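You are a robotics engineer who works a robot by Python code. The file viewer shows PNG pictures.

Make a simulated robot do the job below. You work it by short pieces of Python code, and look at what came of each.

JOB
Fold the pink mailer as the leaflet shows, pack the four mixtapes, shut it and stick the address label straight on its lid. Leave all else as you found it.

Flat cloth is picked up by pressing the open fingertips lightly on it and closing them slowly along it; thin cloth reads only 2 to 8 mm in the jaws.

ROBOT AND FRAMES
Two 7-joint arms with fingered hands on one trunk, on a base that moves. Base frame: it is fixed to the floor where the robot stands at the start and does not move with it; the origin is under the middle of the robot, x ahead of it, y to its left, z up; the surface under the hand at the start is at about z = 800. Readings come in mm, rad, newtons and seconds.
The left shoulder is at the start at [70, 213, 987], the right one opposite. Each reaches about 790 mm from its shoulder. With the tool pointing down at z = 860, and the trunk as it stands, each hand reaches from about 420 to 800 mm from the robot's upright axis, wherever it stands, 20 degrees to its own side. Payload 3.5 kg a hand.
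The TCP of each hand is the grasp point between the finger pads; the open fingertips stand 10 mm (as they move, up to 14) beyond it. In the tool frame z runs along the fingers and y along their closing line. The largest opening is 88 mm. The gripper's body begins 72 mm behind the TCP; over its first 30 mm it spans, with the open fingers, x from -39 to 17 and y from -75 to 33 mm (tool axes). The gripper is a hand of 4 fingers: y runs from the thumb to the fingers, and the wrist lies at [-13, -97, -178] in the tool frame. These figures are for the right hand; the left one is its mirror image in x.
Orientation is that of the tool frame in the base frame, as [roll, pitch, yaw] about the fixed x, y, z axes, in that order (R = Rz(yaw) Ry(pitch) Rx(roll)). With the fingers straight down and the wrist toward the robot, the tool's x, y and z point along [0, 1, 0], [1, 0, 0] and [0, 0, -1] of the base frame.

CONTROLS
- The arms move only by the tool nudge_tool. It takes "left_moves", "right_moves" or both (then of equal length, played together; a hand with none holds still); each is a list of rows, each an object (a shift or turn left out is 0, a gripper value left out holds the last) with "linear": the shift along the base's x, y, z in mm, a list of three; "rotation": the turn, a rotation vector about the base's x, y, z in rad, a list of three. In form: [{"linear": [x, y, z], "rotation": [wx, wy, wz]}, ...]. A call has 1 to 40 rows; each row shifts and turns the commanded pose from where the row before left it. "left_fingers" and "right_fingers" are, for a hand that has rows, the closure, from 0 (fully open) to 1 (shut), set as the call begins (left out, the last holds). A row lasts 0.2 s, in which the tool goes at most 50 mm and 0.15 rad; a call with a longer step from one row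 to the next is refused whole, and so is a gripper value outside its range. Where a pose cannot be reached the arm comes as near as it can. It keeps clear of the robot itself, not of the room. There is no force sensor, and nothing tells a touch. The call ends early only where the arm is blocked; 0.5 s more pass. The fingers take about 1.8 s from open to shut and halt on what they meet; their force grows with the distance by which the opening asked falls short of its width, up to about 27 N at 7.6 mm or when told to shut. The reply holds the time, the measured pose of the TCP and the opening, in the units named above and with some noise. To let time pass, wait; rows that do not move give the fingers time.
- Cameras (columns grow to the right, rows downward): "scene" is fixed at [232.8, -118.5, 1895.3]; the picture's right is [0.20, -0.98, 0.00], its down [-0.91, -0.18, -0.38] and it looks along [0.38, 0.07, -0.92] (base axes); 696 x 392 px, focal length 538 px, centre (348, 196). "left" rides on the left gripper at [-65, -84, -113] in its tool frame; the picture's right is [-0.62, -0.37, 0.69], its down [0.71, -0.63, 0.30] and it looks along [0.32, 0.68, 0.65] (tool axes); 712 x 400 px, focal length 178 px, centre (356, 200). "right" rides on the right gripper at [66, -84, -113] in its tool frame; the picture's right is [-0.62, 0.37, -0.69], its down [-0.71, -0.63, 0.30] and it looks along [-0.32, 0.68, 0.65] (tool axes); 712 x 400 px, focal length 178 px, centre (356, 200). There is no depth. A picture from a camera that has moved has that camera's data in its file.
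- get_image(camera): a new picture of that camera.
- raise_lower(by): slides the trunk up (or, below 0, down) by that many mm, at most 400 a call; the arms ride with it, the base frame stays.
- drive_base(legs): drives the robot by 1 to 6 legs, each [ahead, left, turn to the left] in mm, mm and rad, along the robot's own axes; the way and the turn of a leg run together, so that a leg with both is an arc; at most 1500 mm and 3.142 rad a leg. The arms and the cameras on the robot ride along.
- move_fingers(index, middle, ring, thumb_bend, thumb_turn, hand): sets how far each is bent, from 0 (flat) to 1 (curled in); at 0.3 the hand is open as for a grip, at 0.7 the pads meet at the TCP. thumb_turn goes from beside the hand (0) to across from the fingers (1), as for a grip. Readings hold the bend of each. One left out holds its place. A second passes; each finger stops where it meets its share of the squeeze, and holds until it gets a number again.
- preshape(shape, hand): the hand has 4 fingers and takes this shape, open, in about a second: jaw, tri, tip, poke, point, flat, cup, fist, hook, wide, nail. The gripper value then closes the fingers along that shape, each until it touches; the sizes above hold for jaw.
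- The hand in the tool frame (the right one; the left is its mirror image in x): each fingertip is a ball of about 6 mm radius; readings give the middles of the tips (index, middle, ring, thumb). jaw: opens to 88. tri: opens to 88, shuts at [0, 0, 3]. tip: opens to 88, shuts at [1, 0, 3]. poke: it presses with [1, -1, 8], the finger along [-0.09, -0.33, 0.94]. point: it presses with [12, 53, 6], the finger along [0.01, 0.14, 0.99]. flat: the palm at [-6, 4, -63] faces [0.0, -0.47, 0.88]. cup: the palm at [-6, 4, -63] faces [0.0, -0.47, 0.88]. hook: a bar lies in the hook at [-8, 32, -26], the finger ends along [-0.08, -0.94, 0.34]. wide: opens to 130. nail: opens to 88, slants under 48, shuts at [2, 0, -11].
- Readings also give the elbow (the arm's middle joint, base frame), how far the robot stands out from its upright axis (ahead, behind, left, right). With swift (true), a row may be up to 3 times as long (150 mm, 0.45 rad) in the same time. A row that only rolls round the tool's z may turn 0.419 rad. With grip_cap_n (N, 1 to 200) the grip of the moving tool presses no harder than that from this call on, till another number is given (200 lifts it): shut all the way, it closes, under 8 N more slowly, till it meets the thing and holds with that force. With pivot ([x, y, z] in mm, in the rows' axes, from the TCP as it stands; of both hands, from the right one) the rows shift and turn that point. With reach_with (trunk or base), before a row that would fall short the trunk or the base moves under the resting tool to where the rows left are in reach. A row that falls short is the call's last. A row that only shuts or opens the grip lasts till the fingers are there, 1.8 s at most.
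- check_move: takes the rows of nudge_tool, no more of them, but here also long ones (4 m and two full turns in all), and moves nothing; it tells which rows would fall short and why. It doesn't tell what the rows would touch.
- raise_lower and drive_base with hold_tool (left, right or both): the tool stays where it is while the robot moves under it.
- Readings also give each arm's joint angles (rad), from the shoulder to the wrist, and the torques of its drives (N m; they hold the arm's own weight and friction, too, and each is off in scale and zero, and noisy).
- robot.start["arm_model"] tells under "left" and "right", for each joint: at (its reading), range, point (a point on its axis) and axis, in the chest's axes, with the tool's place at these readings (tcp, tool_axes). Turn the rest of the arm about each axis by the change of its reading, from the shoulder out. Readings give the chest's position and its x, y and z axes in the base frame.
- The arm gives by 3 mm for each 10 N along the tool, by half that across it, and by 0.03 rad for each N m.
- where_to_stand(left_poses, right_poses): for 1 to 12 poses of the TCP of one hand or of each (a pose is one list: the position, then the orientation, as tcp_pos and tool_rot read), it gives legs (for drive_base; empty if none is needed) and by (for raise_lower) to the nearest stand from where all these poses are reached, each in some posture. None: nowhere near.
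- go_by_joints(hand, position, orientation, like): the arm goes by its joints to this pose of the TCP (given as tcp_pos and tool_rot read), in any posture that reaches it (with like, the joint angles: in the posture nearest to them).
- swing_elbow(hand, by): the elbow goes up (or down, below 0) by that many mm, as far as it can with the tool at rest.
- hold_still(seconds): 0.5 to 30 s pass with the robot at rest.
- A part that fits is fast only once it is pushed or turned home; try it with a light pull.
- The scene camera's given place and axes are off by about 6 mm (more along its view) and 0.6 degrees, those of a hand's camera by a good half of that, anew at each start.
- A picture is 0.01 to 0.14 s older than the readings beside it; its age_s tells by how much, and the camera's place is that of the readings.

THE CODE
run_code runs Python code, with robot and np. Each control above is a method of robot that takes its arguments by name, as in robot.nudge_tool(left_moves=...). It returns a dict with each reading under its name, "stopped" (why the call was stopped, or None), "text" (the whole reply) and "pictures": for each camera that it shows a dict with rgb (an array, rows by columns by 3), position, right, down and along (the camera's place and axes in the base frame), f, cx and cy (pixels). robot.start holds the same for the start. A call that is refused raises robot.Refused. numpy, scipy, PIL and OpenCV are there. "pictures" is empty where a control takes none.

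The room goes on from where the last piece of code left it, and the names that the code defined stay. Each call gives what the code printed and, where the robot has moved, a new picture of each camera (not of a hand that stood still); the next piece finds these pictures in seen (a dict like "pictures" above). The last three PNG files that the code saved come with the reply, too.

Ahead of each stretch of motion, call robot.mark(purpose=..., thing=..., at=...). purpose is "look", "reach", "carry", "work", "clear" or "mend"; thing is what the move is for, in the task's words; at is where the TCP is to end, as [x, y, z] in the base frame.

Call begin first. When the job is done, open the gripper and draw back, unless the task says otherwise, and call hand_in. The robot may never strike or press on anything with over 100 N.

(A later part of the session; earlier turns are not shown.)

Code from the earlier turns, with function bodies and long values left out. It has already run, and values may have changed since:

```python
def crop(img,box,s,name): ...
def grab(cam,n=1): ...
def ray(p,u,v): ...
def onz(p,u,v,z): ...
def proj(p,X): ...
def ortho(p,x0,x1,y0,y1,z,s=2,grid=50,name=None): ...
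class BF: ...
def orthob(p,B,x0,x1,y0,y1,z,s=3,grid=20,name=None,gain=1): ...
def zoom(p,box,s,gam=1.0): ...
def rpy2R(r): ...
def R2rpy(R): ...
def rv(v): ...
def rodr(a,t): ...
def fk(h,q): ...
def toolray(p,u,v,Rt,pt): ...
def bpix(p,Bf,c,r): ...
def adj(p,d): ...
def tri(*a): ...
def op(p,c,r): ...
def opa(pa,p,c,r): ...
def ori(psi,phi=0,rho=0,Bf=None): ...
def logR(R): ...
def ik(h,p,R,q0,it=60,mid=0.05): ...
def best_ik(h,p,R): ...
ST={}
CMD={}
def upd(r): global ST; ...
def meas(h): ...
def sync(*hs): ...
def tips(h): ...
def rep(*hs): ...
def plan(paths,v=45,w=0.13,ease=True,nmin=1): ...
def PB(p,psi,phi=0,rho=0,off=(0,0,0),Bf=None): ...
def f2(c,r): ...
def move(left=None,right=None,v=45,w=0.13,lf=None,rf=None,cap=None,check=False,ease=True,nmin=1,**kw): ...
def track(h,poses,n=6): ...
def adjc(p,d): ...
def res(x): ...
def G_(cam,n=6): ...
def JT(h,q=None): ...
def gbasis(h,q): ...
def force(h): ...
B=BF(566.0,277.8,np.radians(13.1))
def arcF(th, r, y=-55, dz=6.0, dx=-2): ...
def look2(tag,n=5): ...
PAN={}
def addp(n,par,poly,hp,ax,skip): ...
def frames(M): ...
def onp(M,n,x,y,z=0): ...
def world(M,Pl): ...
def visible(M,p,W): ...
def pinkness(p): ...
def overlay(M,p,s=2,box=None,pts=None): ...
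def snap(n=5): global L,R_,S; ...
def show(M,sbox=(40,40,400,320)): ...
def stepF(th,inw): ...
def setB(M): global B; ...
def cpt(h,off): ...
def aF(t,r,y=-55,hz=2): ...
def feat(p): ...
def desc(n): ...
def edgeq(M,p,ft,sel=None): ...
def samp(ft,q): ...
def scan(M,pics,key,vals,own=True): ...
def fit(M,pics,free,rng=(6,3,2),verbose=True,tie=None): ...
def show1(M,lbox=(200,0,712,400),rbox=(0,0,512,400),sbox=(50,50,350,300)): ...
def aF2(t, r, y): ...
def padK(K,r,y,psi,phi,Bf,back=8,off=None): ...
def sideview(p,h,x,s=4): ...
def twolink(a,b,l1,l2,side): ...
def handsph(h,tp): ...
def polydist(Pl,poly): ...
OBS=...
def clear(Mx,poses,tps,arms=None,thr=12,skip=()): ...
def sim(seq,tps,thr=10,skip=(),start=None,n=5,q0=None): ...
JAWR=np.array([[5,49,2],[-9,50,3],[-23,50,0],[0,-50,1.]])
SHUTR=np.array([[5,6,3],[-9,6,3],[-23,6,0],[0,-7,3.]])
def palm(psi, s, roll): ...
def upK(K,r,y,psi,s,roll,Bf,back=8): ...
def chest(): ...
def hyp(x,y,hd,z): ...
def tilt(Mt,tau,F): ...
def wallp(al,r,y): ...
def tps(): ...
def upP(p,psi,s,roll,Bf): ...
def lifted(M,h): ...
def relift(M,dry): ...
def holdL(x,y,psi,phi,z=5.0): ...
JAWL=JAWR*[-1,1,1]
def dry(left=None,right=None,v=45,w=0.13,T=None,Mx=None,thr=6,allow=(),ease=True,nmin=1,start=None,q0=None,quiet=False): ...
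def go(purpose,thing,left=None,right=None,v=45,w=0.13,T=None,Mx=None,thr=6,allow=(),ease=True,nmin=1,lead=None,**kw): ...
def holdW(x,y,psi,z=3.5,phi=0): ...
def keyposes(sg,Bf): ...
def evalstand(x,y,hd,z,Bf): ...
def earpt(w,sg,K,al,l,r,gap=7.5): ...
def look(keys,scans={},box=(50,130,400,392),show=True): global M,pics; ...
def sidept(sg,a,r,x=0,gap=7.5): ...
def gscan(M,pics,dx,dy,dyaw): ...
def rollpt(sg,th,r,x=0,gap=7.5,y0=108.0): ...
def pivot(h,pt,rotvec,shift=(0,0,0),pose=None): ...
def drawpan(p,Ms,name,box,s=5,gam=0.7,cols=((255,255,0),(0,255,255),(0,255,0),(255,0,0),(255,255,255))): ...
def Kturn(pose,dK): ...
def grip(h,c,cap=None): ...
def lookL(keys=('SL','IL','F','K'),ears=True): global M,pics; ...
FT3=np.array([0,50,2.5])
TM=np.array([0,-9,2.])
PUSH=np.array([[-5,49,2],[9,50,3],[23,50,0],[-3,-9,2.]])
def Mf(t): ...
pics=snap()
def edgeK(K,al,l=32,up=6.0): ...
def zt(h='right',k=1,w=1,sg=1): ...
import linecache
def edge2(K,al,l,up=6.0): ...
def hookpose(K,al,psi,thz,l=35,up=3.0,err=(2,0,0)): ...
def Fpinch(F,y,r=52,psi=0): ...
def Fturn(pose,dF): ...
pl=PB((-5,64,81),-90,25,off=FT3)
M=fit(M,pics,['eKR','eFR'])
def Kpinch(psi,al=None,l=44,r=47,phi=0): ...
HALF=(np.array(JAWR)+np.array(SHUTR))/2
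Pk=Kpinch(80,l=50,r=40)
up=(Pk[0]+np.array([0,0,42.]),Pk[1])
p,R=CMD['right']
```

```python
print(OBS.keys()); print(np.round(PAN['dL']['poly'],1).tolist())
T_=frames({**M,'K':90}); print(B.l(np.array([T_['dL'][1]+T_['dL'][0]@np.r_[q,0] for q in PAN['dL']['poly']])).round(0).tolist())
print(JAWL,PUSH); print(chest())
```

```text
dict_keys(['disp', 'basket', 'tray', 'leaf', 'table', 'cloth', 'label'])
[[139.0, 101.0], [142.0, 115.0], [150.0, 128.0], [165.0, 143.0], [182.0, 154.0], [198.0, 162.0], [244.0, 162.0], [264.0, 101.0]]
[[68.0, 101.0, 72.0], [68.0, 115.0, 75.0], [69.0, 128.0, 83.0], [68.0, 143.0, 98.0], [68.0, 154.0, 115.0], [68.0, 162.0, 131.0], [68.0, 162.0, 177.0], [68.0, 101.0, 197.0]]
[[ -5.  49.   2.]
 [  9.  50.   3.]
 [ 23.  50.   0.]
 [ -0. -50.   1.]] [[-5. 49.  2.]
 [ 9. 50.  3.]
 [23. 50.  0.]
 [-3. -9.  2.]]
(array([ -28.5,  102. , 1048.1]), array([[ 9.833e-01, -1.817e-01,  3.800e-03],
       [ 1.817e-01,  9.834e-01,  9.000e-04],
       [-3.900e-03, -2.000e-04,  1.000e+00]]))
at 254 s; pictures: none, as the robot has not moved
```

```python
def frameZ(az,el,roll):
    """tool z points along box -y, turned by az about z, el below the horizon; tool y is +x, rolled up by roll"""
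    R0=np.array([[0,1,0],[0,0,-1],[-1,0,0.]])  # columns: x=-z, y=+x, z=-y
    return rv([0,0,np.radians(az)])@rv([np.radians(el),0,0])@rv([0,-np.radians(roll),0])@R0
print(frameZ(0,30,0).round(2), frameZ(0,0,30).round(2))
JL=np.array(JAWL); Mk={**M,'K':88,'F':88,'SL':89.5,'TL':49,'IL':49}
PUSHR=np.array([[5,49,2],[-9,50,3],[-23,50,0],[0,2,2.]])
pr=PB((-33,58,81),-12,26,off=PUSHR[0])
c,C=chest(); res=[]
for az in (-30,-20,-10,0,10):
  for el in (10,20,30,40,50):
    for roll in (0,10,20,30,40):
      for tb,ty in ((0.3,-50),(0.45,-34)):
        tp=JL.copy(); tp[3]=[0,ty,1.5]; Rb=frameZ(az,el,roll); t=tp@Rb.T; t=t-t[3]+[0,118.5,57]
        k=np.argmin(t[:3,0]-t[:3,2]*0.035); xt=68.5+1+6+t[k,2]*0.035-t[k,0]; t[:,0]+=xt
        if xt>55 or xt<-20: continue
        P=(B.w(t[3])-B.R@Rb@tp[3],B.R@Rb)
        q=np.array(ST['left_joint angles']); p0,R0_=CMD['left']; mm=9
        for s in np.linspace(0,1,9)[1:]:
            q,e,er,m,P_=ik('left',C.T@(p0+(P[0]-p0)*s-c),C.T@rv(logR(P[1]@R0_.T)*s)@R0_,q,it=12,mid=0.03); mm=min(mm,m if e<2 and er<.02 else -1)
        if mm<0.15: continue
        d=clear(Mk,{'left':P,'right':pr},{'left':tp,'right':PUSHR},{'left':P_@C.T+c},14)
        d={a:b for a,b in d.items() if a[0]=='l'}
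        fing=[b for a,b in d.items() if a.split('/')[0] in('l.idx','l.mid','l.rng') and a.split('/')[1] in('K','dL','lid')]
        oth={a:b for a,b in d.items() if not(a.split('/')[0] in('l.idx','l.mid','l.rng') and a.split('/')[1] in('K','dL','lid','eKL')) and not a.startswith('l.thumb/SL') and a!='l.thumb/eFL' and a!='l.thumb/eKL'}
        if fing and -2<=min(fing)<=1: res.append((min(list(oth.values())+[14]),round(mm,2),az,el,roll,tb,t.round(0).tolist(),oth,round(np.degrees(np.linalg.norm(logR(P[1]@R0_.T))))))
res.sort(key=lambda a:(-min(a[0],9),-a[1]))
for r_ in res[:30]: print(r_)
```

```text
[[ 0.    1.    0.  ]
 [ 0.5   0.   -0.87]
 [-0.87  0.   -0.5 ]] [[ 0.5   0.87  0.  ]
 [ 0.    0.   -1.  ]
 [-0.87  0.5   0.  ]]
(9, np.float64(1.04), -20, 10, 0, 0.3, [[78.0, 83.0, 62.0], [79.0, 84.0, 48.0], [81.0, 89.0, 35.0], [-15.0, 118.0, 57.0]], {'l.thumb/TL': 9, 'l.idx/SL': 10, 'l.rng/SL': 10, 'l.idx/IL': 11, 'l.mid/SL': 13, 'l.arm/basket': 14}, 93)
(9, np.float64(1.01), -10, 10, 20, 0.45, [[79.0, 99.0, 89.0], [84.0, 99.0, 77.0], [90.0, 104.0, 64.0], [5.0, 118.0, 57.0]], {'l.thumb/TL': 9, 'l.mid/SL': 11, 'l.idx/IL': 11, 'l.idx/TL': 12, 'l.mid/IL': 12, 'l.flange/table': 12, 'l.mid/TL': 13, 'l.arm/table': 13}, 82)
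(9, np.float64(0.97), -30, 10, 0, 0.3, [[78.0, 68.0, 62.0], [79.0, 69.0, 48.0], [82.0, 73.0, 35.0], [-7.0, 118.0, 57.0]], {'l.thumb/TL': 9, 'l.idx/IL': 10, 'l.palm/dL': 11}, 89)
(9, np.float64(0.97), -30, 10, 0, 0.45, [[78.0, 76.0, 62.0], [79.0, 77.0, 48.0], [82.0, 81.0, 35.0], [6.0, 118.0, 57.0]], {'l.thumb/TL': 9, 'l.idx/IL': 10}, 89)
(9, np.float64(0.78), 10, 10, 10, 0.3, [[78.0, 131.0, 79.0], [81.0, 133.0, 65.0], [83.0, 139.0, 52.0], [-18.0, 118.0, 57.0]], {'l.thumb/TL': 9}, 100)
(9, np.float64(0.74), -30, 10, 20, 0.45, [[79.0, 75.0, 89.0], [84.0, 73.0, 77.0], [91.0, 75.0, 64.0], [16.0, 118.0, 57.0]], {'l.thumb/TL': 9, 'l.palm/dL': 9, 'l.flange/table': 12, 'l.mid/IL': 13}, 75)
(9, np.float64(0.72), 10, 20, 10, 0.45, [[78.0, 126.0, 75.0], [81.0, 130.0, 62.0], [82.0, 138.0, 50.0], [-3.0, 118.0, 57.0]], {'l.idx/SL': 9, 'l.thumb/TL': 9, 'l.idx/TL': 12, 'l.mid/SL': 14}, 97)
(9, np.float64(0.71), 10, 20, 10, 0.3, [[78.0, 127.0, 78.0], [81.0, 132.0, 64.0], [82.0, 139.0, 53.0], [-18.0, 118.0, 57.0]], {'l.thumb/TL': 9, 'l.idx/SL': 11, 'l.idx/TL': 13}, 97)
(8, np.float64(1.06), -20, 20, 0, 0.45, [[78.0, 88.0, 62.0], [80.0, 91.0, 48.0], [83.0, 98.0, 36.0], [0.0, 118.0, 57.0]], {'l.idx/SL': 8, 'l.rng/SL': 9, 'l.thumb/TL': 9, 'l.palm/dL': 9, 'l.mid/SL': 11, 'l.idx/IL': 11, 'l.idx/TL': 12}, 87)
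(8, np.float64(1.04), -20, 10, 0, 0.45, [[78.0, 89.0, 62.0], [79.0, 90.0, 48.0], [81.0, 95.0, 35.0], [0.0, 118.0, 57.0]], {'l.idx/SL': 8, 'l.rng/SL': 9, 'l.thumb/TL': 9, 'l.mid/SL': 11, 'l.idx/IL': 11, 'l.arm/basket': 11, 'l.idx/TL': 13}, 93)
(8, np.float64(1.0), 0, 10, 20, 0.45, [[79.0, 112.0, 89.0], [84.0, 114.0, 77.0], [89.0, 119.0, 64.0], [2.0, 118.0, 57.0]], {'l.mid/SL': 8, 'l.thumb/TL': 9, 'l.idx/TL': 11, 'l.arm/table': 11, 'l.idx/SL': 12, 'l.mid/TL': 12, 'l.idx/IL': 12, 'l.flange/table': 12, 'l.mid/IL': 13, 'l.rng/SL': 14}, 87)
(8, np.float64(0.93), -20, 10, 20, 0.45, [[79.0, 87.0, 89.0], [84.0, 86.0, 77.0], [91.0, 89.0, 64.0], [9.0, 118.0, 57.0]], {'l.palm/dL': 8, 'l.thumb/TL': 9, 'l.arm/basket': 9, 'l.mid/IL': 12, 'l.flange/table': 12, 'l.idx/IL': 13}, 78)
(8, np.float64(0.67), 10, 30, 10, 0.3, [[78.0, 124.0, 76.0], [80.0, 130.0, 64.0], [81.0, 140.0, 53.0], [-19.0, 118.0, 57.0]], {'l.idx/SL': 8, 'l.thumb/TL': 9, 'l.idx/TL': 11}, 94)
(7, np.float64(0.99), -20, 10, 10, 0.3, [[78.0, 81.0, 79.0], [82.0, 82.0, 65.0], [86.0, 86.0, 52.0], [-11.0, 118.0, 57.0]], {'l.idx/IL': 7, 'l.palm/dL': 7, 'l.thumb/TL': 9, 'l.arm/basket': 11, 'l.mid/IL': 12, 'l.idx/TL': 14}, 85)
(7, np.float64(0.88), -30, 10, 10, 0.45, [[78.0, 75.0, 76.0], [82.0, 74.0, 62.0], [87.0, 78.0, 49.0], [10.0, 118.0, 57.0]], {'l.idx/IL': 7, 'l.thumb/TL': 9, 'l.palm/dL': 11, 'l.mid/IL': 13}, 82)
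(6, np.float64(1.06), -10, 10, 10, 0.3, [[78.0, 97.0, 79.0], [82.0, 98.0, 65.0], [85.0, 103.0, 52.0], [-16.0, 118.0, 57.0]], {'l.idx/IL': 6, 'l.idx/SL': 7, 'l.idx/TL': 7, 'l.mid/SL': 8, 'l.rng/SL': 9, 'l.thumb/TL': 9, 'l.mid/TL': 13, 'l.mid/IL': 13}, 90)
(6, np.float64(1.02), -30, 20, 0, 0.45, [[78.0, 75.0, 62.0], [80.0, 78.0, 48.0], [84.0, 85.0, 36.0], [7.0, 118.0, 57.0]], {'l.palm/dL': 6, 'l.thumb/TL': 9, 'l.idx/IL': 10}, 82)
(6, np.float64(0.99), -20, 10, 10, 0.45, [[78.0, 87.0, 76.0], [82.0, 87.0, 62.0], [86.0, 92.0, 49.0], [3.0, 118.0, 57.0]], {'l.idx/IL': 6, 'l.arm/basket': 8, 'l.thumb/TL': 9, 'l.idx/SL': 11, 'l.idx/TL': 11, 'l.palm/dL': 13, 'l.mid/IL': 14}, 85)
(6, np.float64(0.89), -30, 10, 10, 0.3, [[78.0, 66.0, 79.0], [82.0, 66.0, 65.0], [87.0, 69.0, 52.0], [-3.0, 118.0, 57.0]], {'l.palm/dL': 6, 'l.idx/IL': 8, 'l.thumb/TL': 9, 'l.mid/IL': 12}, 82)
(6, np.float64(0.67), 10, 30, 10, 0.45, [[78.0, 123.0, 73.0], [80.0, 129.0, 61.0], [81.0, 139.0, 51.0], [-3.0, 118.0, 57.0]], {'l.idx/SL': 6, 'l.thumb/TL': 9, 'l.idx/TL': 9, 'l.mid/SL': 13, 'l.idx/IL': 14}, 94)
(6, np.float64(0.55), -30, 10, 30, 0.3, [[79.0, 68.0, 110.0], [87.0, 65.0, 98.0], [95.0, 66.0, 87.0], [12.0, 118.0, 57.0]], {'l.palm/dL': 6, 'l.thumb/TL': 9, 'l.flange/table': 11}, 70)
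(5, np.float64(1.06), -10, 10, 10, 0.45, [[78.0, 101.0, 76.0], [82.0, 101.0, 62.0], [85.0, 106.0, 49.0], [-1.0, 118.0, 57.0]], {'l.idx/SL': 5, 'l.idx/IL': 5, 'l.idx/TL': 6, 'l.mid/SL': 7, 'l.rng/SL': 9, 'l.thumb/TL': 9, 'l.mid/TL': 13}, 90)
(5, np.float64(1.05), -20, 20, 0, 0.3, [[78.0, 83.0, 62.0], [80.0, 86.0, 48.0], [83.0, 93.0, 36.0], [-15.0, 118.0, 57.0]], {'l.palm/dL': 5, 'l.thumb/TL': 9, 'l.idx/SL': 10, 'l.rng/SL': 11, 'l.idx/IL': 11, 'l.mid/SL': 13, 'l.idx/TL': 13}, 87)
(5, np.float64(0.76), -30, 10, 20, 0.3, [[79.0, 67.0, 95.0], [84.0, 65.0, 82.0], [91.0, 67.0, 70.0], [3.0, 118.0, 57.0]], {'l.palm/dL': 5, 'l.thumb/TL': 9}, 75)
(5, np.float64(0.62), -30, 20, 30, 0.45, [[79.0, 70.0, 100.0], [87.0, 69.0, 89.0], [97.0, 71.0, 78.0], [27.0, 118.0, 57.0]], {'l.palm/dL': 5, 'l.thumb/TL': 9}, 61)
(5, np.float64(0.36), -30, 30, 40, 0.45, [[79.0, 63.0, 106.0], [90.0, 62.0, 97.0], [102.0, 64.0, 89.0], [41.0, 118.0, 57.0]], {'l.palm/dL': 5, 'l.thumb/dL': 7, 'l.thumb/TL': 9}, 48)
(4, np.float64(0.91), 0, 10, 10, 0.3, [[78.0, 114.0, 79.0], [82.0, 116.0, 65.0], [84.0, 121.0, 52.0], [-18.0, 118.0, 57.0]], {'l.idx/SL': 4, 'l.mid/SL': 5, 'l.idx/TL': 7, 'l.idx/IL': 8, 'l.thumb/TL': 9, 'l.rng/SL': 10, 'l.mid/TL': 11}, 95)
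(4, np.float64(0.85), -20, 10, 30, 0.45, [[79.0, 87.0, 102.0], [87.0, 85.0, 90.0], [95.0, 87.0, 79.0], [17.0, 118.0, 57.0]], {'l.flange/table': 4, 'l.palm/dL': 5, 'l.arm/table': 5, 'l.thumb/TL': 9}, 72)
(4, np.float64(0.5), -30, 10, 30, 0.45, [[79.0, 76.0, 102.0], [86.0, 73.0, 90.0], [95.0, 74.0, 79.0], [23.0, 118.0, 57.0]], {'l.flange/table': 4, 'l.thumb/TL': 9, 'l.palm/dL': 10, 'l.arm/table': 12}, 70)
(3, np.float64(1.02), -10, 10, 0, 0.3, [[78.0, 100.0, 62.0], [79.0, 101.0, 48.0], [80.0, 107.0, 35.0], [-20.0, 118.0, 57.0]], {'l.idx/SL': 3, 'l.rng/SL': 4, 'l.mid/SL': 5, 'l.thumb/TL': 9, 'l.idx/TL': 9, 'l.idx/IL': 12}, 97)
at 254 s; pictures: none, as the robot has not moved
```

```python
IXR=PUSHR[0]; TMR=np.array([0,0,2.]); PUSHR[3]=TMR
eR=np.array([2.5,-0.3,-0.8])
def RT(pt,psi,phi): return PB(np.array(pt,float)-eR,psi,phi,off=TMR)
def RI(pt,psi,phi): return PB(np.array(pt,float)-eR,psi,phi,off=IXR)
p,R=CMD['right']
Wa=[PB((5,-85,112),58,4),PB((-55,5,112),15,20),RT((-103,62,88),-10,34)]
Wb=[RT((-102,62,60),-10,35),RT((-79,62,59),-10,34),RI((-35,58,79),-10,25)]
for P in Wb: print((B.l(P[0]+PUSHR@P[1].T)+eR).round(0).tolist())
dry(right=Wa+Wb,v=30,T={'right':PUSHR},Mx=M,thr=8)
move(right=Wa+Wb,v=30,check=True)
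```

```text
[[-62.0, 60.0, 88.0], [-63.0, 46.0, 88.0], [-67.0, 32.0, 90.0], [-102.0, 62.0, 60.0]]
[[-38.0, 60.0, 86.0], [-39.0, 46.0, 86.0], [-43.0, 32.0, 89.0], [-79.0, 62.0, 59.0]]
[[-35.0, 58.0, 79.0], [-36.0, 44.0, 79.0], [-40.0, 30.0, 81.0], [-80.0, 61.0, 58.0]]
18 rows; margins {'right': (-27.24, 15)} end q {'r': [2.3, -0.4, 0.9, 2.0, 1.3, 0.5, 1.0]} 
  BAD {} 
  near {'r.thumb/F': (-8, 16), 'r.idx/IL': (2, 18), 'r.mid/IL': (3, 18), 'l.idx/r.idx': (15, 17)}
18 rows; right hand would fall short: row 14, 15 (row 14: the arm would meet the robot's body; short by 16.0 mm and 0.122 rad; another posture of the arm reaches the last pose; with reach_with the robot looks for a place from which the rows are in reach)
right fingertips at the last pose, as now bent (base frame): [[460.0, 202.0, 868.0], [461.0, 189.0, 868.0], [462.0, 175.0, 871.0], [413.0, 194.0, 847.0]]
at 254 s; pictures: scene
```

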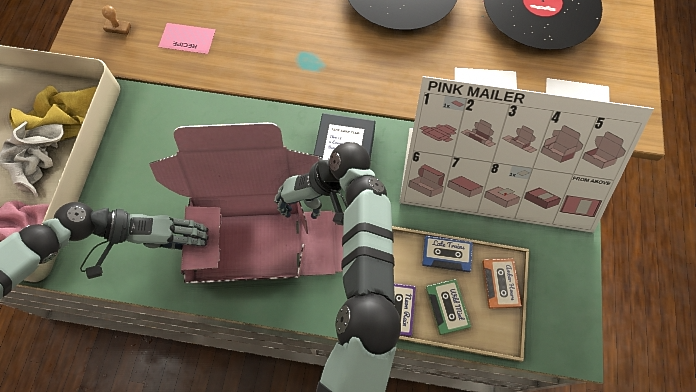

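```python
for psi in (0,10,20):
    ty=58-47*np.sin(np.radians(psi))*0.88-5*np.cos(np.radians(psi))
    Wa=[PB((5,-85,112),60,2),PB((-55,-5,110),psi+18,14),RT((-101,ty,86),psi,26)]
    Wb=[RT((-100,ty,61),psi,29),RT((-79,ty,60),psi,29),RI((-36,58,79),psi,23)]
    print('psi',psi)
    for P in Wb: print((B.l(P[0]+PUSHR@P[1].T)+eR).round(0).tolist())
    dry(right=Wa+Wb+[RI((-35,74,47),psi,14),RI((-35,96,36),psi,8)],v=30,T={'right':PUSHR},Mx=M,thr=8)
    move(right=Wa+Wb+[RI((-35,74,47),psi,14),RI((-35,96,36),psi,8)],v=30,check=True)
```

```text
psi 0
[[-57.0, 58.0, 85.0], [-56.0, 44.0, 84.0], [-57.0, 30.0, 87.0], [-100.0, 53.0, 61.0]]
[[-36.0, 58.0, 84.0], [-35.0, 44.0, 83.0], [-36.0, 30.0, 86.0], [-79.0, 53.0, 60.0]]
[[-36.0, 58.0, 79.0], [-35.0, 44.0, 78.0], [-36.0, 30.0, 81.0], [-81.0, 53.0, 60.0]]
18 rows; margins {'right': (0.01, 14)} end q {'r': [2.2, -0.1, 1.0, 1.9, 1.1, 0.4, 0.4]} 
  BAD {} 
  near {'r.thumb/F': (-8, 16), 'r.mid/IL': (-8, 17), 'r.rng/IL': (-8, 18), 'r.idx/IL': (-7, 18), 'r.idx/eFL': (-1, 18), 'r.idx/TL': (1, 18), 'l.idx/r.mid': (13, 17), 'l.idx/r.idx': (15, 15)}
18 rows; every row is in reach
psi 10
[[-59.0, 58.0, 85.0], [-55.0, 45.0, 84.0], [-54.0, 31.0, 87.0], [-100.0, 46.0, 61.0]]
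[[-38.0, 58.0, 84.0], [-34.0, 45.0, 83.0], [-33.0, 31.0, 86.0], [-79.0, 46.0, 60.0]]
[[-36.0, 58.0, 79.0], [-32.0, 44.0, 78.0], [-31.0, 30.0, 81.0], [-80.0, 45.0, 60.0]]
17 rows; margins {'right': (0.17, 12)} end q {'r': [2.1, 0.0, 1.0, 2.0, 0.9, 0.5, 0.1]} 
  BAD {} 
  near {'r.thumb/F': (-8, 14), 'r.mid/IL': (-8, 16), 'r.idx/IL': (-7, 15), 'r.rng/IL': (-7, 17), 'r.idx/eFL': (0, 17), 'r.idx/TL': (3, 17), 'l.idx/r.mid': (11, 16), 'l.idx/r.idx': (16, 14)}
17 rows; every row is in reach
psi 20
[[-61.0, 59.0, 85.0], [-55.0, 46.0, 84.0], [-52.0, 32.0, 87.0], [-100.0, 39.0, 61.0]]
[[-40.0, 59.0, 84.0], [-34.0, 46.0, 83.0], [-31.0, 32.0, 86.0], [-79.0, 39.0, 60.0]]
[[-36.0, 58.0, 79.0], [-30.0, 45.0, 78.0], [-26.0, 32.0, 81.0], [-77.0, 38.0, 60.0]]
16 rows; margins {'right': (0.13, 11)} end q {'r': [2.2, 0.1, 0.9, 2.0, 0.7, 0.5, -0.2]} 
  BAD {'l.idx/r.rng': (7, 16)} 
  near {'r.thumb/F': (-8, 14), 'r.mid/IL': (-8, 15), 'r.rng/IL': (-8, 16), 'r.idx/IL': (-7, 14), 'r.idx/eFL': (0, 16), 'r.idx/TL': (5, 16), 'l.idx/r.mid': (8, 15), 'l.idx/r.idx': (16, 13)}
16 rows; every row is in reach
at 254 s; pictures: scene
```

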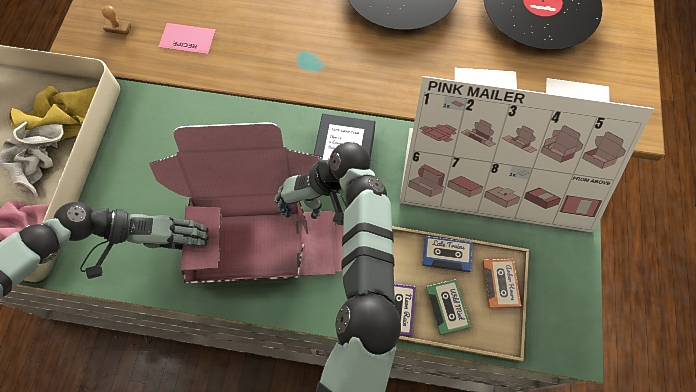

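```python
psi=8; ty=47.5
Wa=[PB((5,-85,112),60,2),PB((-55,-5,110),psi+18,14),RT((-101,ty,84),psi,26)]
robot.mark(purpose='reach',thing='front wall and left inner wall of the mailer',at=[round(float(a),1) for a in Wa[-1][0]])
upd(robot.move_fingers(index=0.3,middle=0.3,ring=0.3,thumb_bend=0.75,hand='right'))
go('reach','front wall and left inner wall of the mailer',right=Wa,v=35,T={'right':PUSHR},cap=200)
rep(); print(force('right'),force('left'))
look(['x','y','yaw','K','F'],show=False); lookL(('SL','IL')); show1(M,sbox=(130,110,400,330))
```

```text
12 rows; margins {'right': (0.18, 12)} end q {'r': [2.4, -0.2, 0.9, 2.3, 1.1, 0.7, 0.7]} 
  BAD {} 
  near {}
12 rows; every row is in reach
left tcp [ -8.9 114.1  61.2] err [ 0.2 -2.2 -0.9] rot [-0.001 -0.002 -0.002] gap 40.6 bend [0.32, 0.31, 0.3, 0.68, 1.0]
   tips [[-13.2, 69.8, 78.6], [-0.5, 68.3, 77.1], [12.9, 68.9, 82.7], [-10.9, 120.3, 56.1]] 
   tool [[-3.6, 47.6, 3.0], [9.1, 48.1, 5.0], [22.5, 49.7, -0.4], [-2.1, -7.7, 2.0]] 
   q [1.841, 0.637, 0.911, 1.433, -0.054, -0.771, -1.655] tq [12.51, -1.57, 3.4, -1.17, -0.73, 0.03, 0.01]
right tcp [-101.9   46.8   86.7] err [ 2.4 -0.9  0.1] rot [-0.002  0.001 -0.002] gap 31.7 bend [0.31, 0.3, 0.3, 0.78, 1.0]
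   tips [[-58.8, 57.2, 104.9], [-54.8, 43.8, 106.0], [-55.1, 29.6, 108.6], [-101.6, 49.4, 87.3]] 
   tool [[4.4, 47.7, 2.9], [-9.5, 50.1, 2.9], [-23.5, 49.2, -0.4], [2.6, 0.9, -0.2]] 
   q [2.417, -0.159, 0.874, 2.33, 1.087, 0.757, 0.709] tq [9.88, 3.37, 2.15, -2.44, 0.81, 0.37, 0.03]
(array([ 1. ,  0.7, -0.3]), array([ 0.11, -0.02,  0.74, -0.34,  0.11, -0.38, -0.04])) (array([-0.4,  1. ,  3.6]), array([-1.85, -0.3 , -1.45,  0.29,  0.37,  0.14, -0.05]))
fit {'x': '530.3±0.1', 'y': '154.9±0.1', 'yaw': '13.9±0.1', 'K': '72.9±0.1', 'F': '73.1±0.2'} n [252, 234, 373] med 0.55
fit {'SL': '87.8±0.1', 'IL': '48.6±0.5'} n [257, 239, 386] med 0.51
TL 47.9606305114587
at 258 s; pictures: scene, right, s.png, h.png
```

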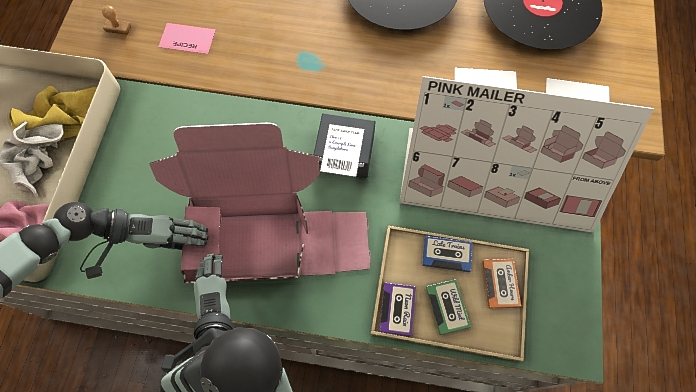

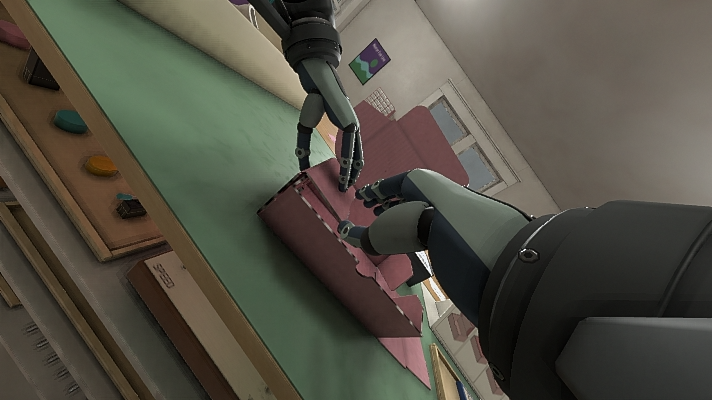

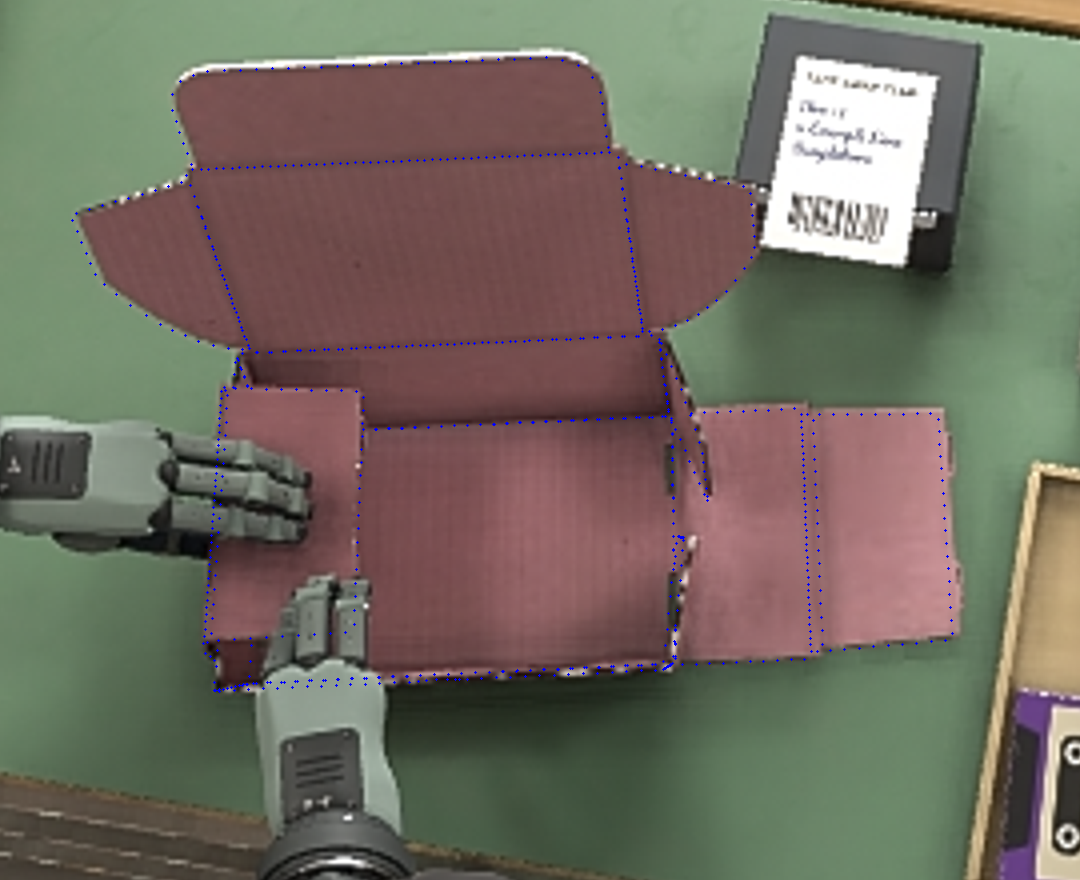

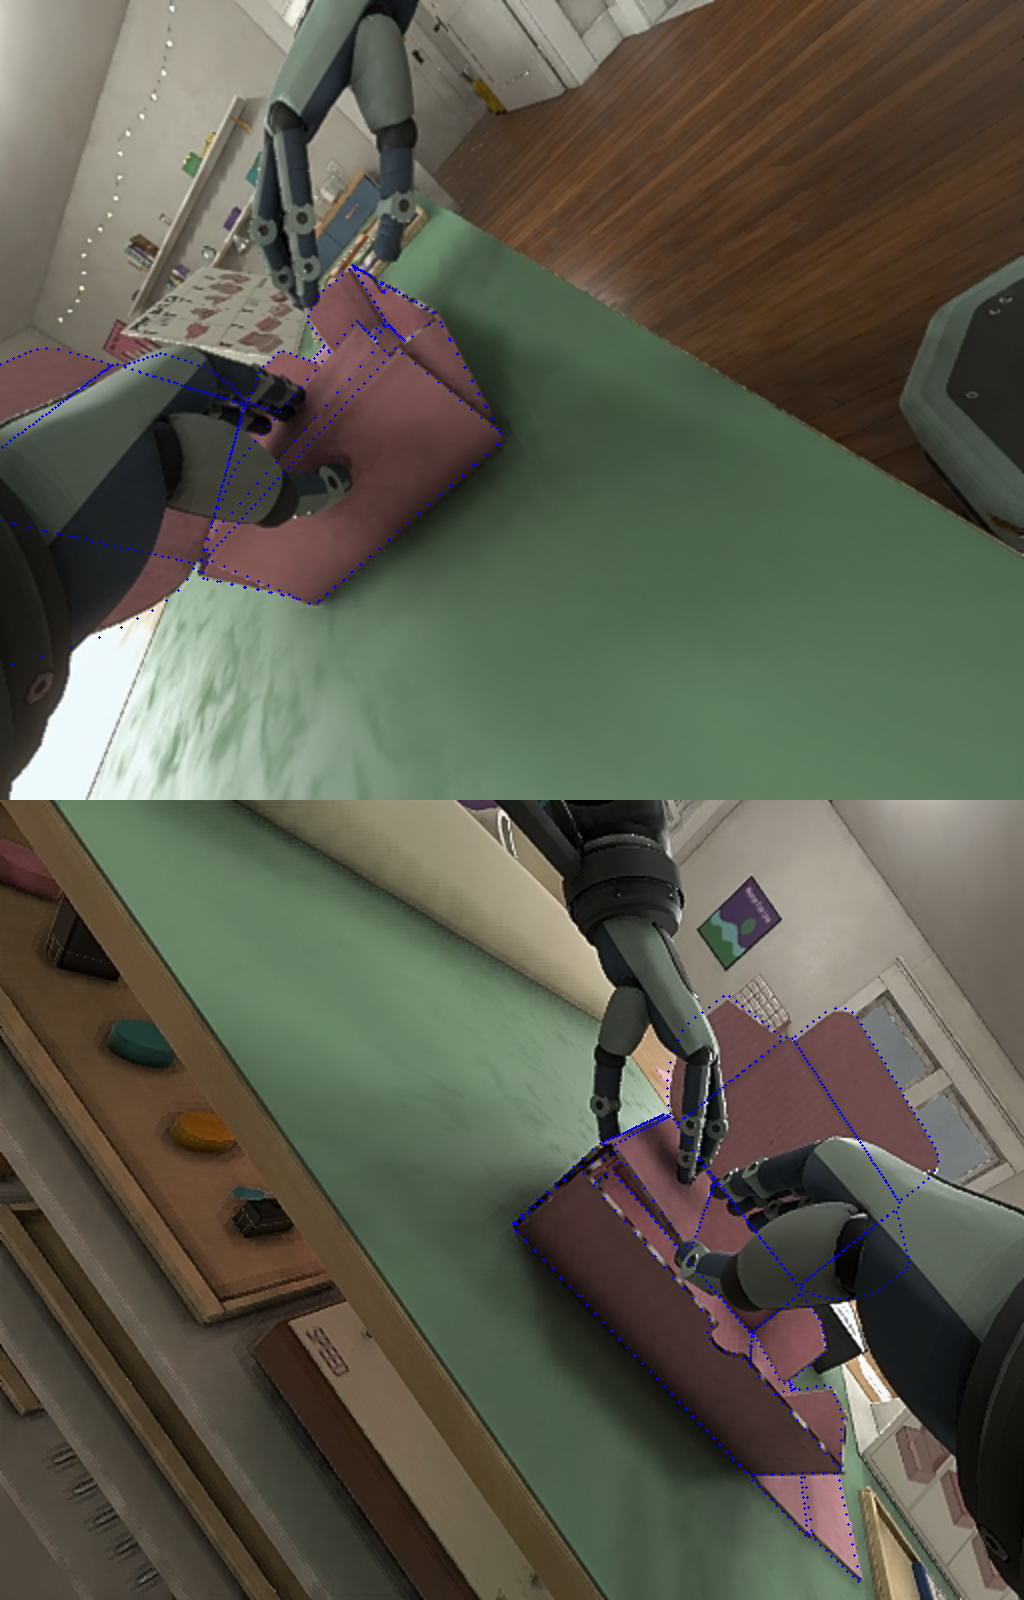

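```python
PUSHR=np.array(ST['right_fingertips']); IXR=PUSHR[0].copy(); TMR=PUSHR[3].copy(); eR=np.array([2.2,-0.6,-0.3])
Wb=[RT((-99,52,61),psi,29.5),RT((-80,52,60),psi,29.5),RT((-78.5,52,59),psi,25.0)]
for P in Wb: print((B.l(P[0]+PUSHR@P[1].T)+eR).round(1).tolist())
go('work','front wall and left inner wall of the mailer',right=Wb,v=[14,8,4],w=0.06)
rep(); print(force('right'),force('left'))
look(['x','y','yaw','K','F'],scans={'F':(70,94,1.)},show=False); lookL(('SL','IL')); show1(M,sbox=(130,110,400,330))
```

```text
[[-57.4, 59.7, 81.3], [-53.4, 46.2, 82.5], [-53.8, 32.0, 85.0], [-99.0, 52.0, 61.0]]
[[-38.4, 59.7, 80.3], [-34.4, 46.2, 81.5], [-34.8, 32.0, 84.0], [-80.0, 52.0, 60.0]]
[[-35.5, 59.9, 76.0], [-31.4, 46.4, 77.0], [-31.6, 32.2, 79.6], [-78.5, 52.0, 59.0]]
7 rows; margins {'right': (0.13, 3)} end q {'r': [2.2, -0.1, 0.9, 2.2, 1.1, 0.8, 0.5]} 
  BAD {} 
  near {'r.thumb/F': (-8, 6), 'r.idx/IL': (-5, 7), 'r.mid/IL': (-3, 7), 'l.idx/r.idx': (15, 6)}
7 rows; every row is in reach
left tcp [ -9.9 116.7  61.4] err [-0.3 -1.5 -0.7] rot [-0.002 -0.001 -0.001] gap 40.6 bend [0.32, 0.32, 0.3, 0.68, 1.0]
   tips [[-14.1, 72.4, 78.9], [-1.4, 70.9, 77.3], [12.0, 71.6, 82.9], [-12.0, 122.8, 56.3]] 
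   tool [[-3.6, 47.6, 3.0], [9.1, 48.1, 5.0], [22.5, 49.7, -0.4], [-2.1, -7.7, 2.0]] 
   q [1.84, 0.637, 0.909, 1.431, -0.054, -0.77, -1.656] tq [13.01, -1.85, 3.6, -0.99, -0.73, -0.08, 0.05]
right tcp [-78.3  50.2  57. ] err [ 2.8  0.3 -1.7] rot [-0.     0.001 -0.001] gap 28.8 bend [0.29, 0.3, 0.3, 0.83, 1.0]
   tips [[-33.6, 61.4, 76.4], [-30.8, 47.2, 75.5], [-31.0, 33.1, 78.1], [-74.4, 53.0, 64.4]] 
   tool [[4.9, 49.7, 1.7], [-9.5, 50.1, 2.9], [-23.5, 49.2, -0.4], [2.2, 6.9, -4.9]] 
   q [2.269, -0.106, 0.833, 2.213, 1.037, 0.824, 0.541] tq [10.94, 3.77, 2.25, -2.82, 0.57, 0.62, -0.05]
(array([-2.1,  0.1,  1.4]), array([-0.27,  1.1 ,  0.29, -0.78,  0.07, -0.21, -0.12])) (array([0.2, 1. , 3. ]), array([-1.36, -0.58, -1.24,  0.47,  0.37,  0.03, -0.01]))
fit {'x': '532.4±0.1', 'y': '155.7±0.1', 'yaw': '13.5±0.1', 'K': '73.0±0.1', 'F': '92.1±0.2'} n [308, 247, 299] med 0.61
fit {'SL': '87.4±0.1', 'IL': '52.1±0.5'} n [300, 263, 314] med 0.70
TL 48.26870865430841
at 260 s; pictures: scene, right, s.png, h.png
```

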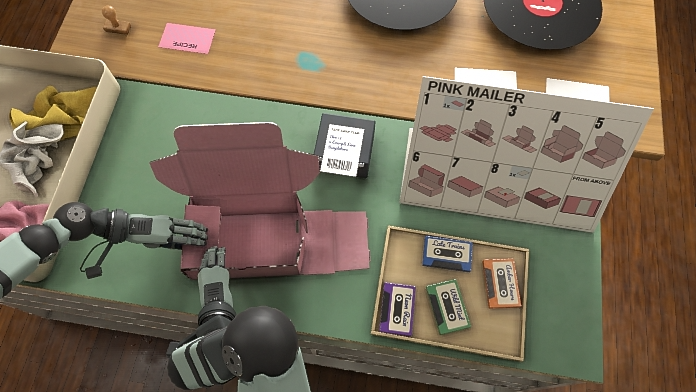

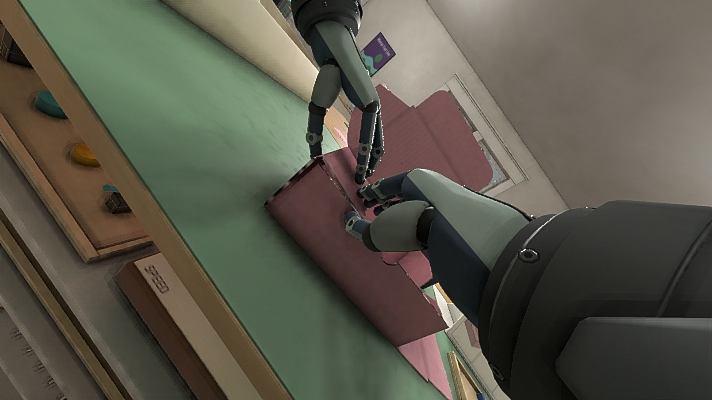

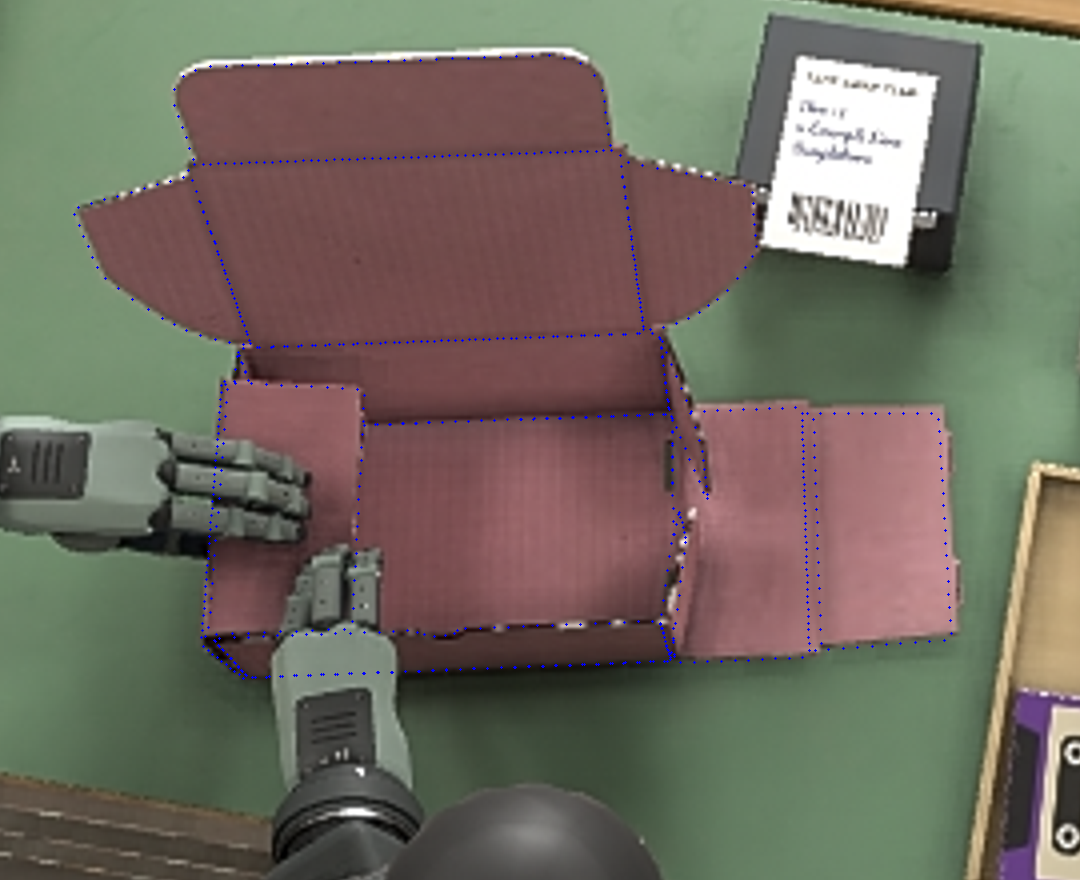

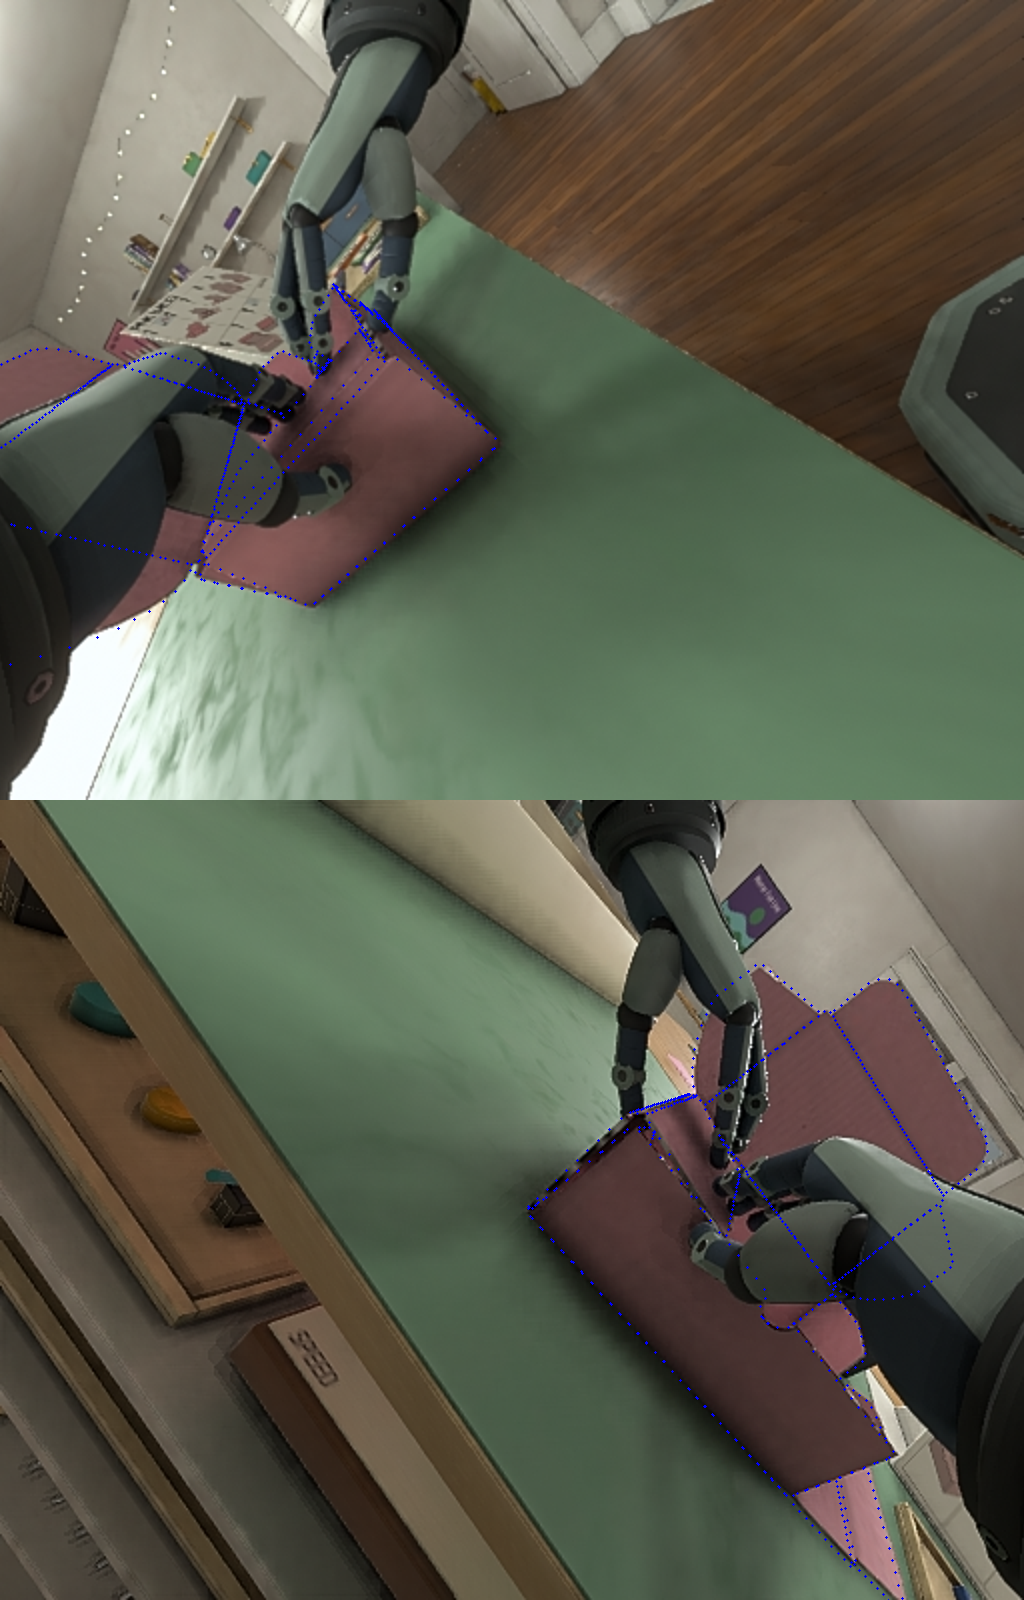

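```python
TL45=np.array([[-5,49,2],[9,50,3],[23,50,0],[-1,-34,1.5]]); eL=np.array([0,-1.5,-1.5])
def LC(thumb,az=-20,el=18,roll=-4):
    Rb=frameZ(az,el,roll); return B.w(np.array(thumb,float)-eL)-B.R@Rb@TL45[3],B.R@Rb
def tb(P,T=TL45,e=eL): return (B.l(P[0]+T@P[1].T)+e).round(0).tolist()
p,R=CMD['left']
Pf=LC((-1,119.5,57)); print(tb(Pf))
W1=[(p+B.R@np.array([0,22,16.]),R),LC((12,165,72),-22,35,25),LC((21,170,60),-20,20,0)]
W2=[LC((21,150,56)),LC((20,125,56))]
W3=[LC((-1,119.5,57))]
for P in W1+W2: print(tb(P))
ok,q,cur=dry(left=W1+W2,v=30,T={'left':TL45},thr=8)
dry(left=W3,v=8,T={'left':TL45},start=cur,q0=q,Mx=lambda t:{**M,'K':73+16*t},thr=8)
move(left=W1+W2+W3,v=30,check=True)
```

```text
[[77.0, 91.0, 55.0], [78.0, 94.0, 41.0], [80.0, 101.0, 29.0], [-1.0, 120.0, 57.0]]
[[-18.0, 93.0, 96.0], [-4.0, 92.0, 95.0], [10.0, 93.0, 98.0], [-14.0, 168.0, 61.0]]
[[72.0, 116.0, 103.0], [80.0, 120.0, 93.0], [89.0, 127.0, 84.0], [12.0, 165.0, 72.0]]
[[98.0, 140.0, 64.0], [101.0, 143.0, 50.0], [103.0, 150.0, 38.0], [21.0, 170.0, 60.0]]
[[99.0, 122.0, 54.0], [100.0, 125.0, 40.0], [102.0, 132.0, 28.0], [21.0, 150.0, 56.0]]
[[98.0, 97.0, 54.0], [99.0, 100.0, 40.0], [101.0, 107.0, 28.0], [20.0, 125.0, 56.0]]
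16 rows; margins {'left': (1.07, 1)} end q {'l': [1.4, 0.7, 1.3, 1.2, 0.0, -0.6, -0.4]} 
  BAD {'l.flange/basket': (-4, 14), 'l.arm/basket': (-4, 14)} 
  near {'l.rng/dL': (-6, 10), 'l.mid/dL': (-6, 11), 'l.idx/dL': (-2, 12), 'l.idx/K': (4, 16), 'l.thumb/SL': (5, 16), 'l.idx/r.idx': (24, 1)}
4 rows; margins {'left': (1.09, 1)} end q {'l': [1.4, 0.7, 1.3, 1.3, -0.0, -0.6, -0.3]} 
  BAD {} 
  near {'l.idx/K': (-1, 3), 'l.thumb/SL': (-1, 4), 'l.mid/K': (1, 4), 'l.rng/K': (3, 4), 'l.idx/eKL': (5, 3), 'l.rng/eKL': (5, 4), 'l.rng/SL': (5, 4)}
17 rows; every row is in reach
at 260 s; pictures: scene
```

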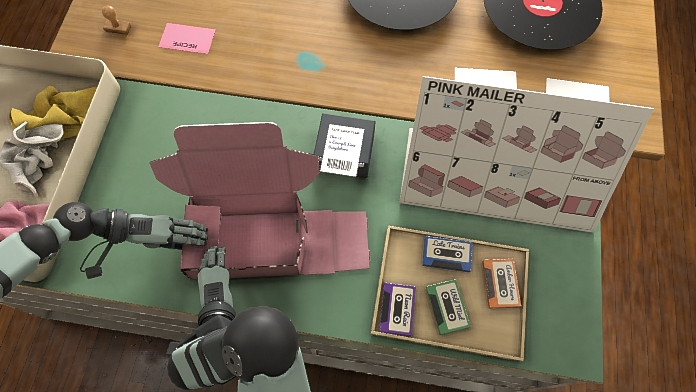

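```python
W1=[(p+B.R@np.array([0,14,15.]),R),LC((-14,142,62),-14,42,42),LC((-16,131,56),-2,24,2)]
W2=[LC((15,128,56),-1,18,-4),LC((21,125,56),-19,18,-4)]
for P in W1+W2: print(tb(P))
ok,q,cur=dry(left=W1+W2,v=30,T={'left':TL45},thr=10)
move(left=W1+W2+W3,v=30,check=True)
print(OBS['basket'])
```

```text
[[-18.0, 85.0, 95.0], [-4.0, 84.0, 94.0], [10.0, 85.0, 97.0], [-14.0, 160.0, 60.0]]
[[34.0, 89.0, 105.0], [45.0, 93.0, 97.0], [56.0, 99.0, 92.0], [-14.0, 142.0, 62.0]]
[[67.0, 125.0, 62.0], [68.0, 130.0, 49.0], [69.0, 138.0, 37.0], [-16.0, 131.0, 56.0]]
[[98.0, 127.0, 54.0], [98.0, 130.0, 40.0], [97.0, 137.0, 28.0], [15.0, 128.0, 56.0]]
[[100.0, 98.0, 54.0], [101.0, 101.0, 40.0], [102.0, 108.0, 28.0], [21.0, 125.0, 56.0]]
19 rows; margins {'left': (0.82, 15)} end q {'l': [1.5, 0.7, 1.2, 1.2, -0.1, -0.6, -0.3]} 
  BAD {} 
  near {'l.mid/TL': (-6, 12), 'l.mid/SL': (-6, 12), 'l.mid/IL': (-5, 11), 'l.rng/TL': (-4, 10), 'l.idx/TL': (-4, 13), 'l.rng/IL': (-3, 10), 'l.rng/SL': (-3, 11), 'l.idx/SL': (-3, 13), 'l.idx/IL': (-1, 12), 'l.mid/eKL': (-1, 12), 'l.rng/eKL': (1, 10), 'l.idx/eKL': (1, 13), 'l.thumb/SL': (5, 19), 'l.idx/K': (6, 19), 'l.idx/r.idx': (23, 1)}
20 rows; every row is in reach
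([375, 540, 800], [870, 1000, 890])
at 260 s; pictures: scene
```

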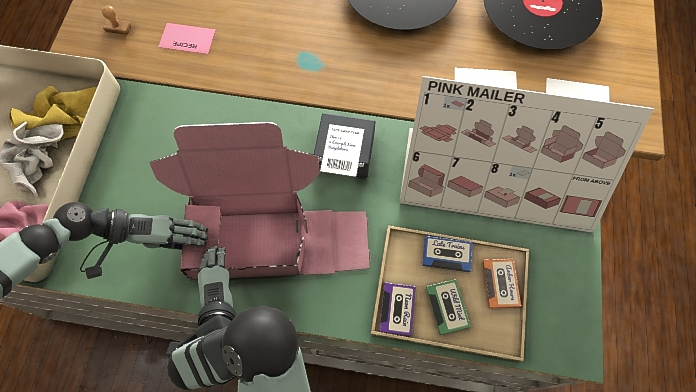

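```python
W1=[(p+B.R@np.array([0,16,15.]),R),LC((-16,160,60),-10,42,42),LC((-18,152,57),-2,32,22),LC((-12,134,56),-1,23,2)]
W2=[LC((15,129,56),-1,18,-4),LC((21,125,56),-19,18,-4)]
for P in W1+W2: print(tb(P))
ok,q,cur=dry(left=W1+W2,v=30,T={'left':TL45},thr=10)
move(left=W1+W2+W3,v=30,check=True)
```

```text
[[-18.0, 87.0, 95.0], [-4.0, 86.0, 94.0], [10.0, 87.0, 97.0], [-14.0, 162.0, 60.0]]
[[35.0, 111.0, 103.0], [46.0, 115.0, 95.0], [57.0, 122.0, 90.0], [-16.0, 160.0, 60.0]]
[[57.0, 131.0, 86.0], [63.0, 136.0, 75.0], [69.0, 145.0, 66.0], [-18.0, 152.0, 57.0]]
[[71.0, 129.0, 62.0], [72.0, 134.0, 49.0], [73.0, 142.0, 37.0], [-12.0, 134.0, 56.0]]
[[98.0, 128.0, 54.0], [98.0, 131.0, 40.0], [97.0, 138.0, 28.0], [15.0, 129.0, 56.0]]
[[100.0, 98.0, 54.0], [101.0, 101.0, 40.0], [102.0, 108.0, 28.0], [21.0, 125.0, 56.0]]
20 rows; margins {'left': (0.8, 15)} end q {'l': [1.5, 0.7, 1.2, 1.2, -0.1, -0.6, -0.2]} 
  BAD {} 
  near {'l.thumb/SL': (5, 20), 'l.idx/K': (6, 20), 'l.idx/r.idx': (22, 1)}
20 rows; every row is in reach
at 260 s; pictures: scene
```

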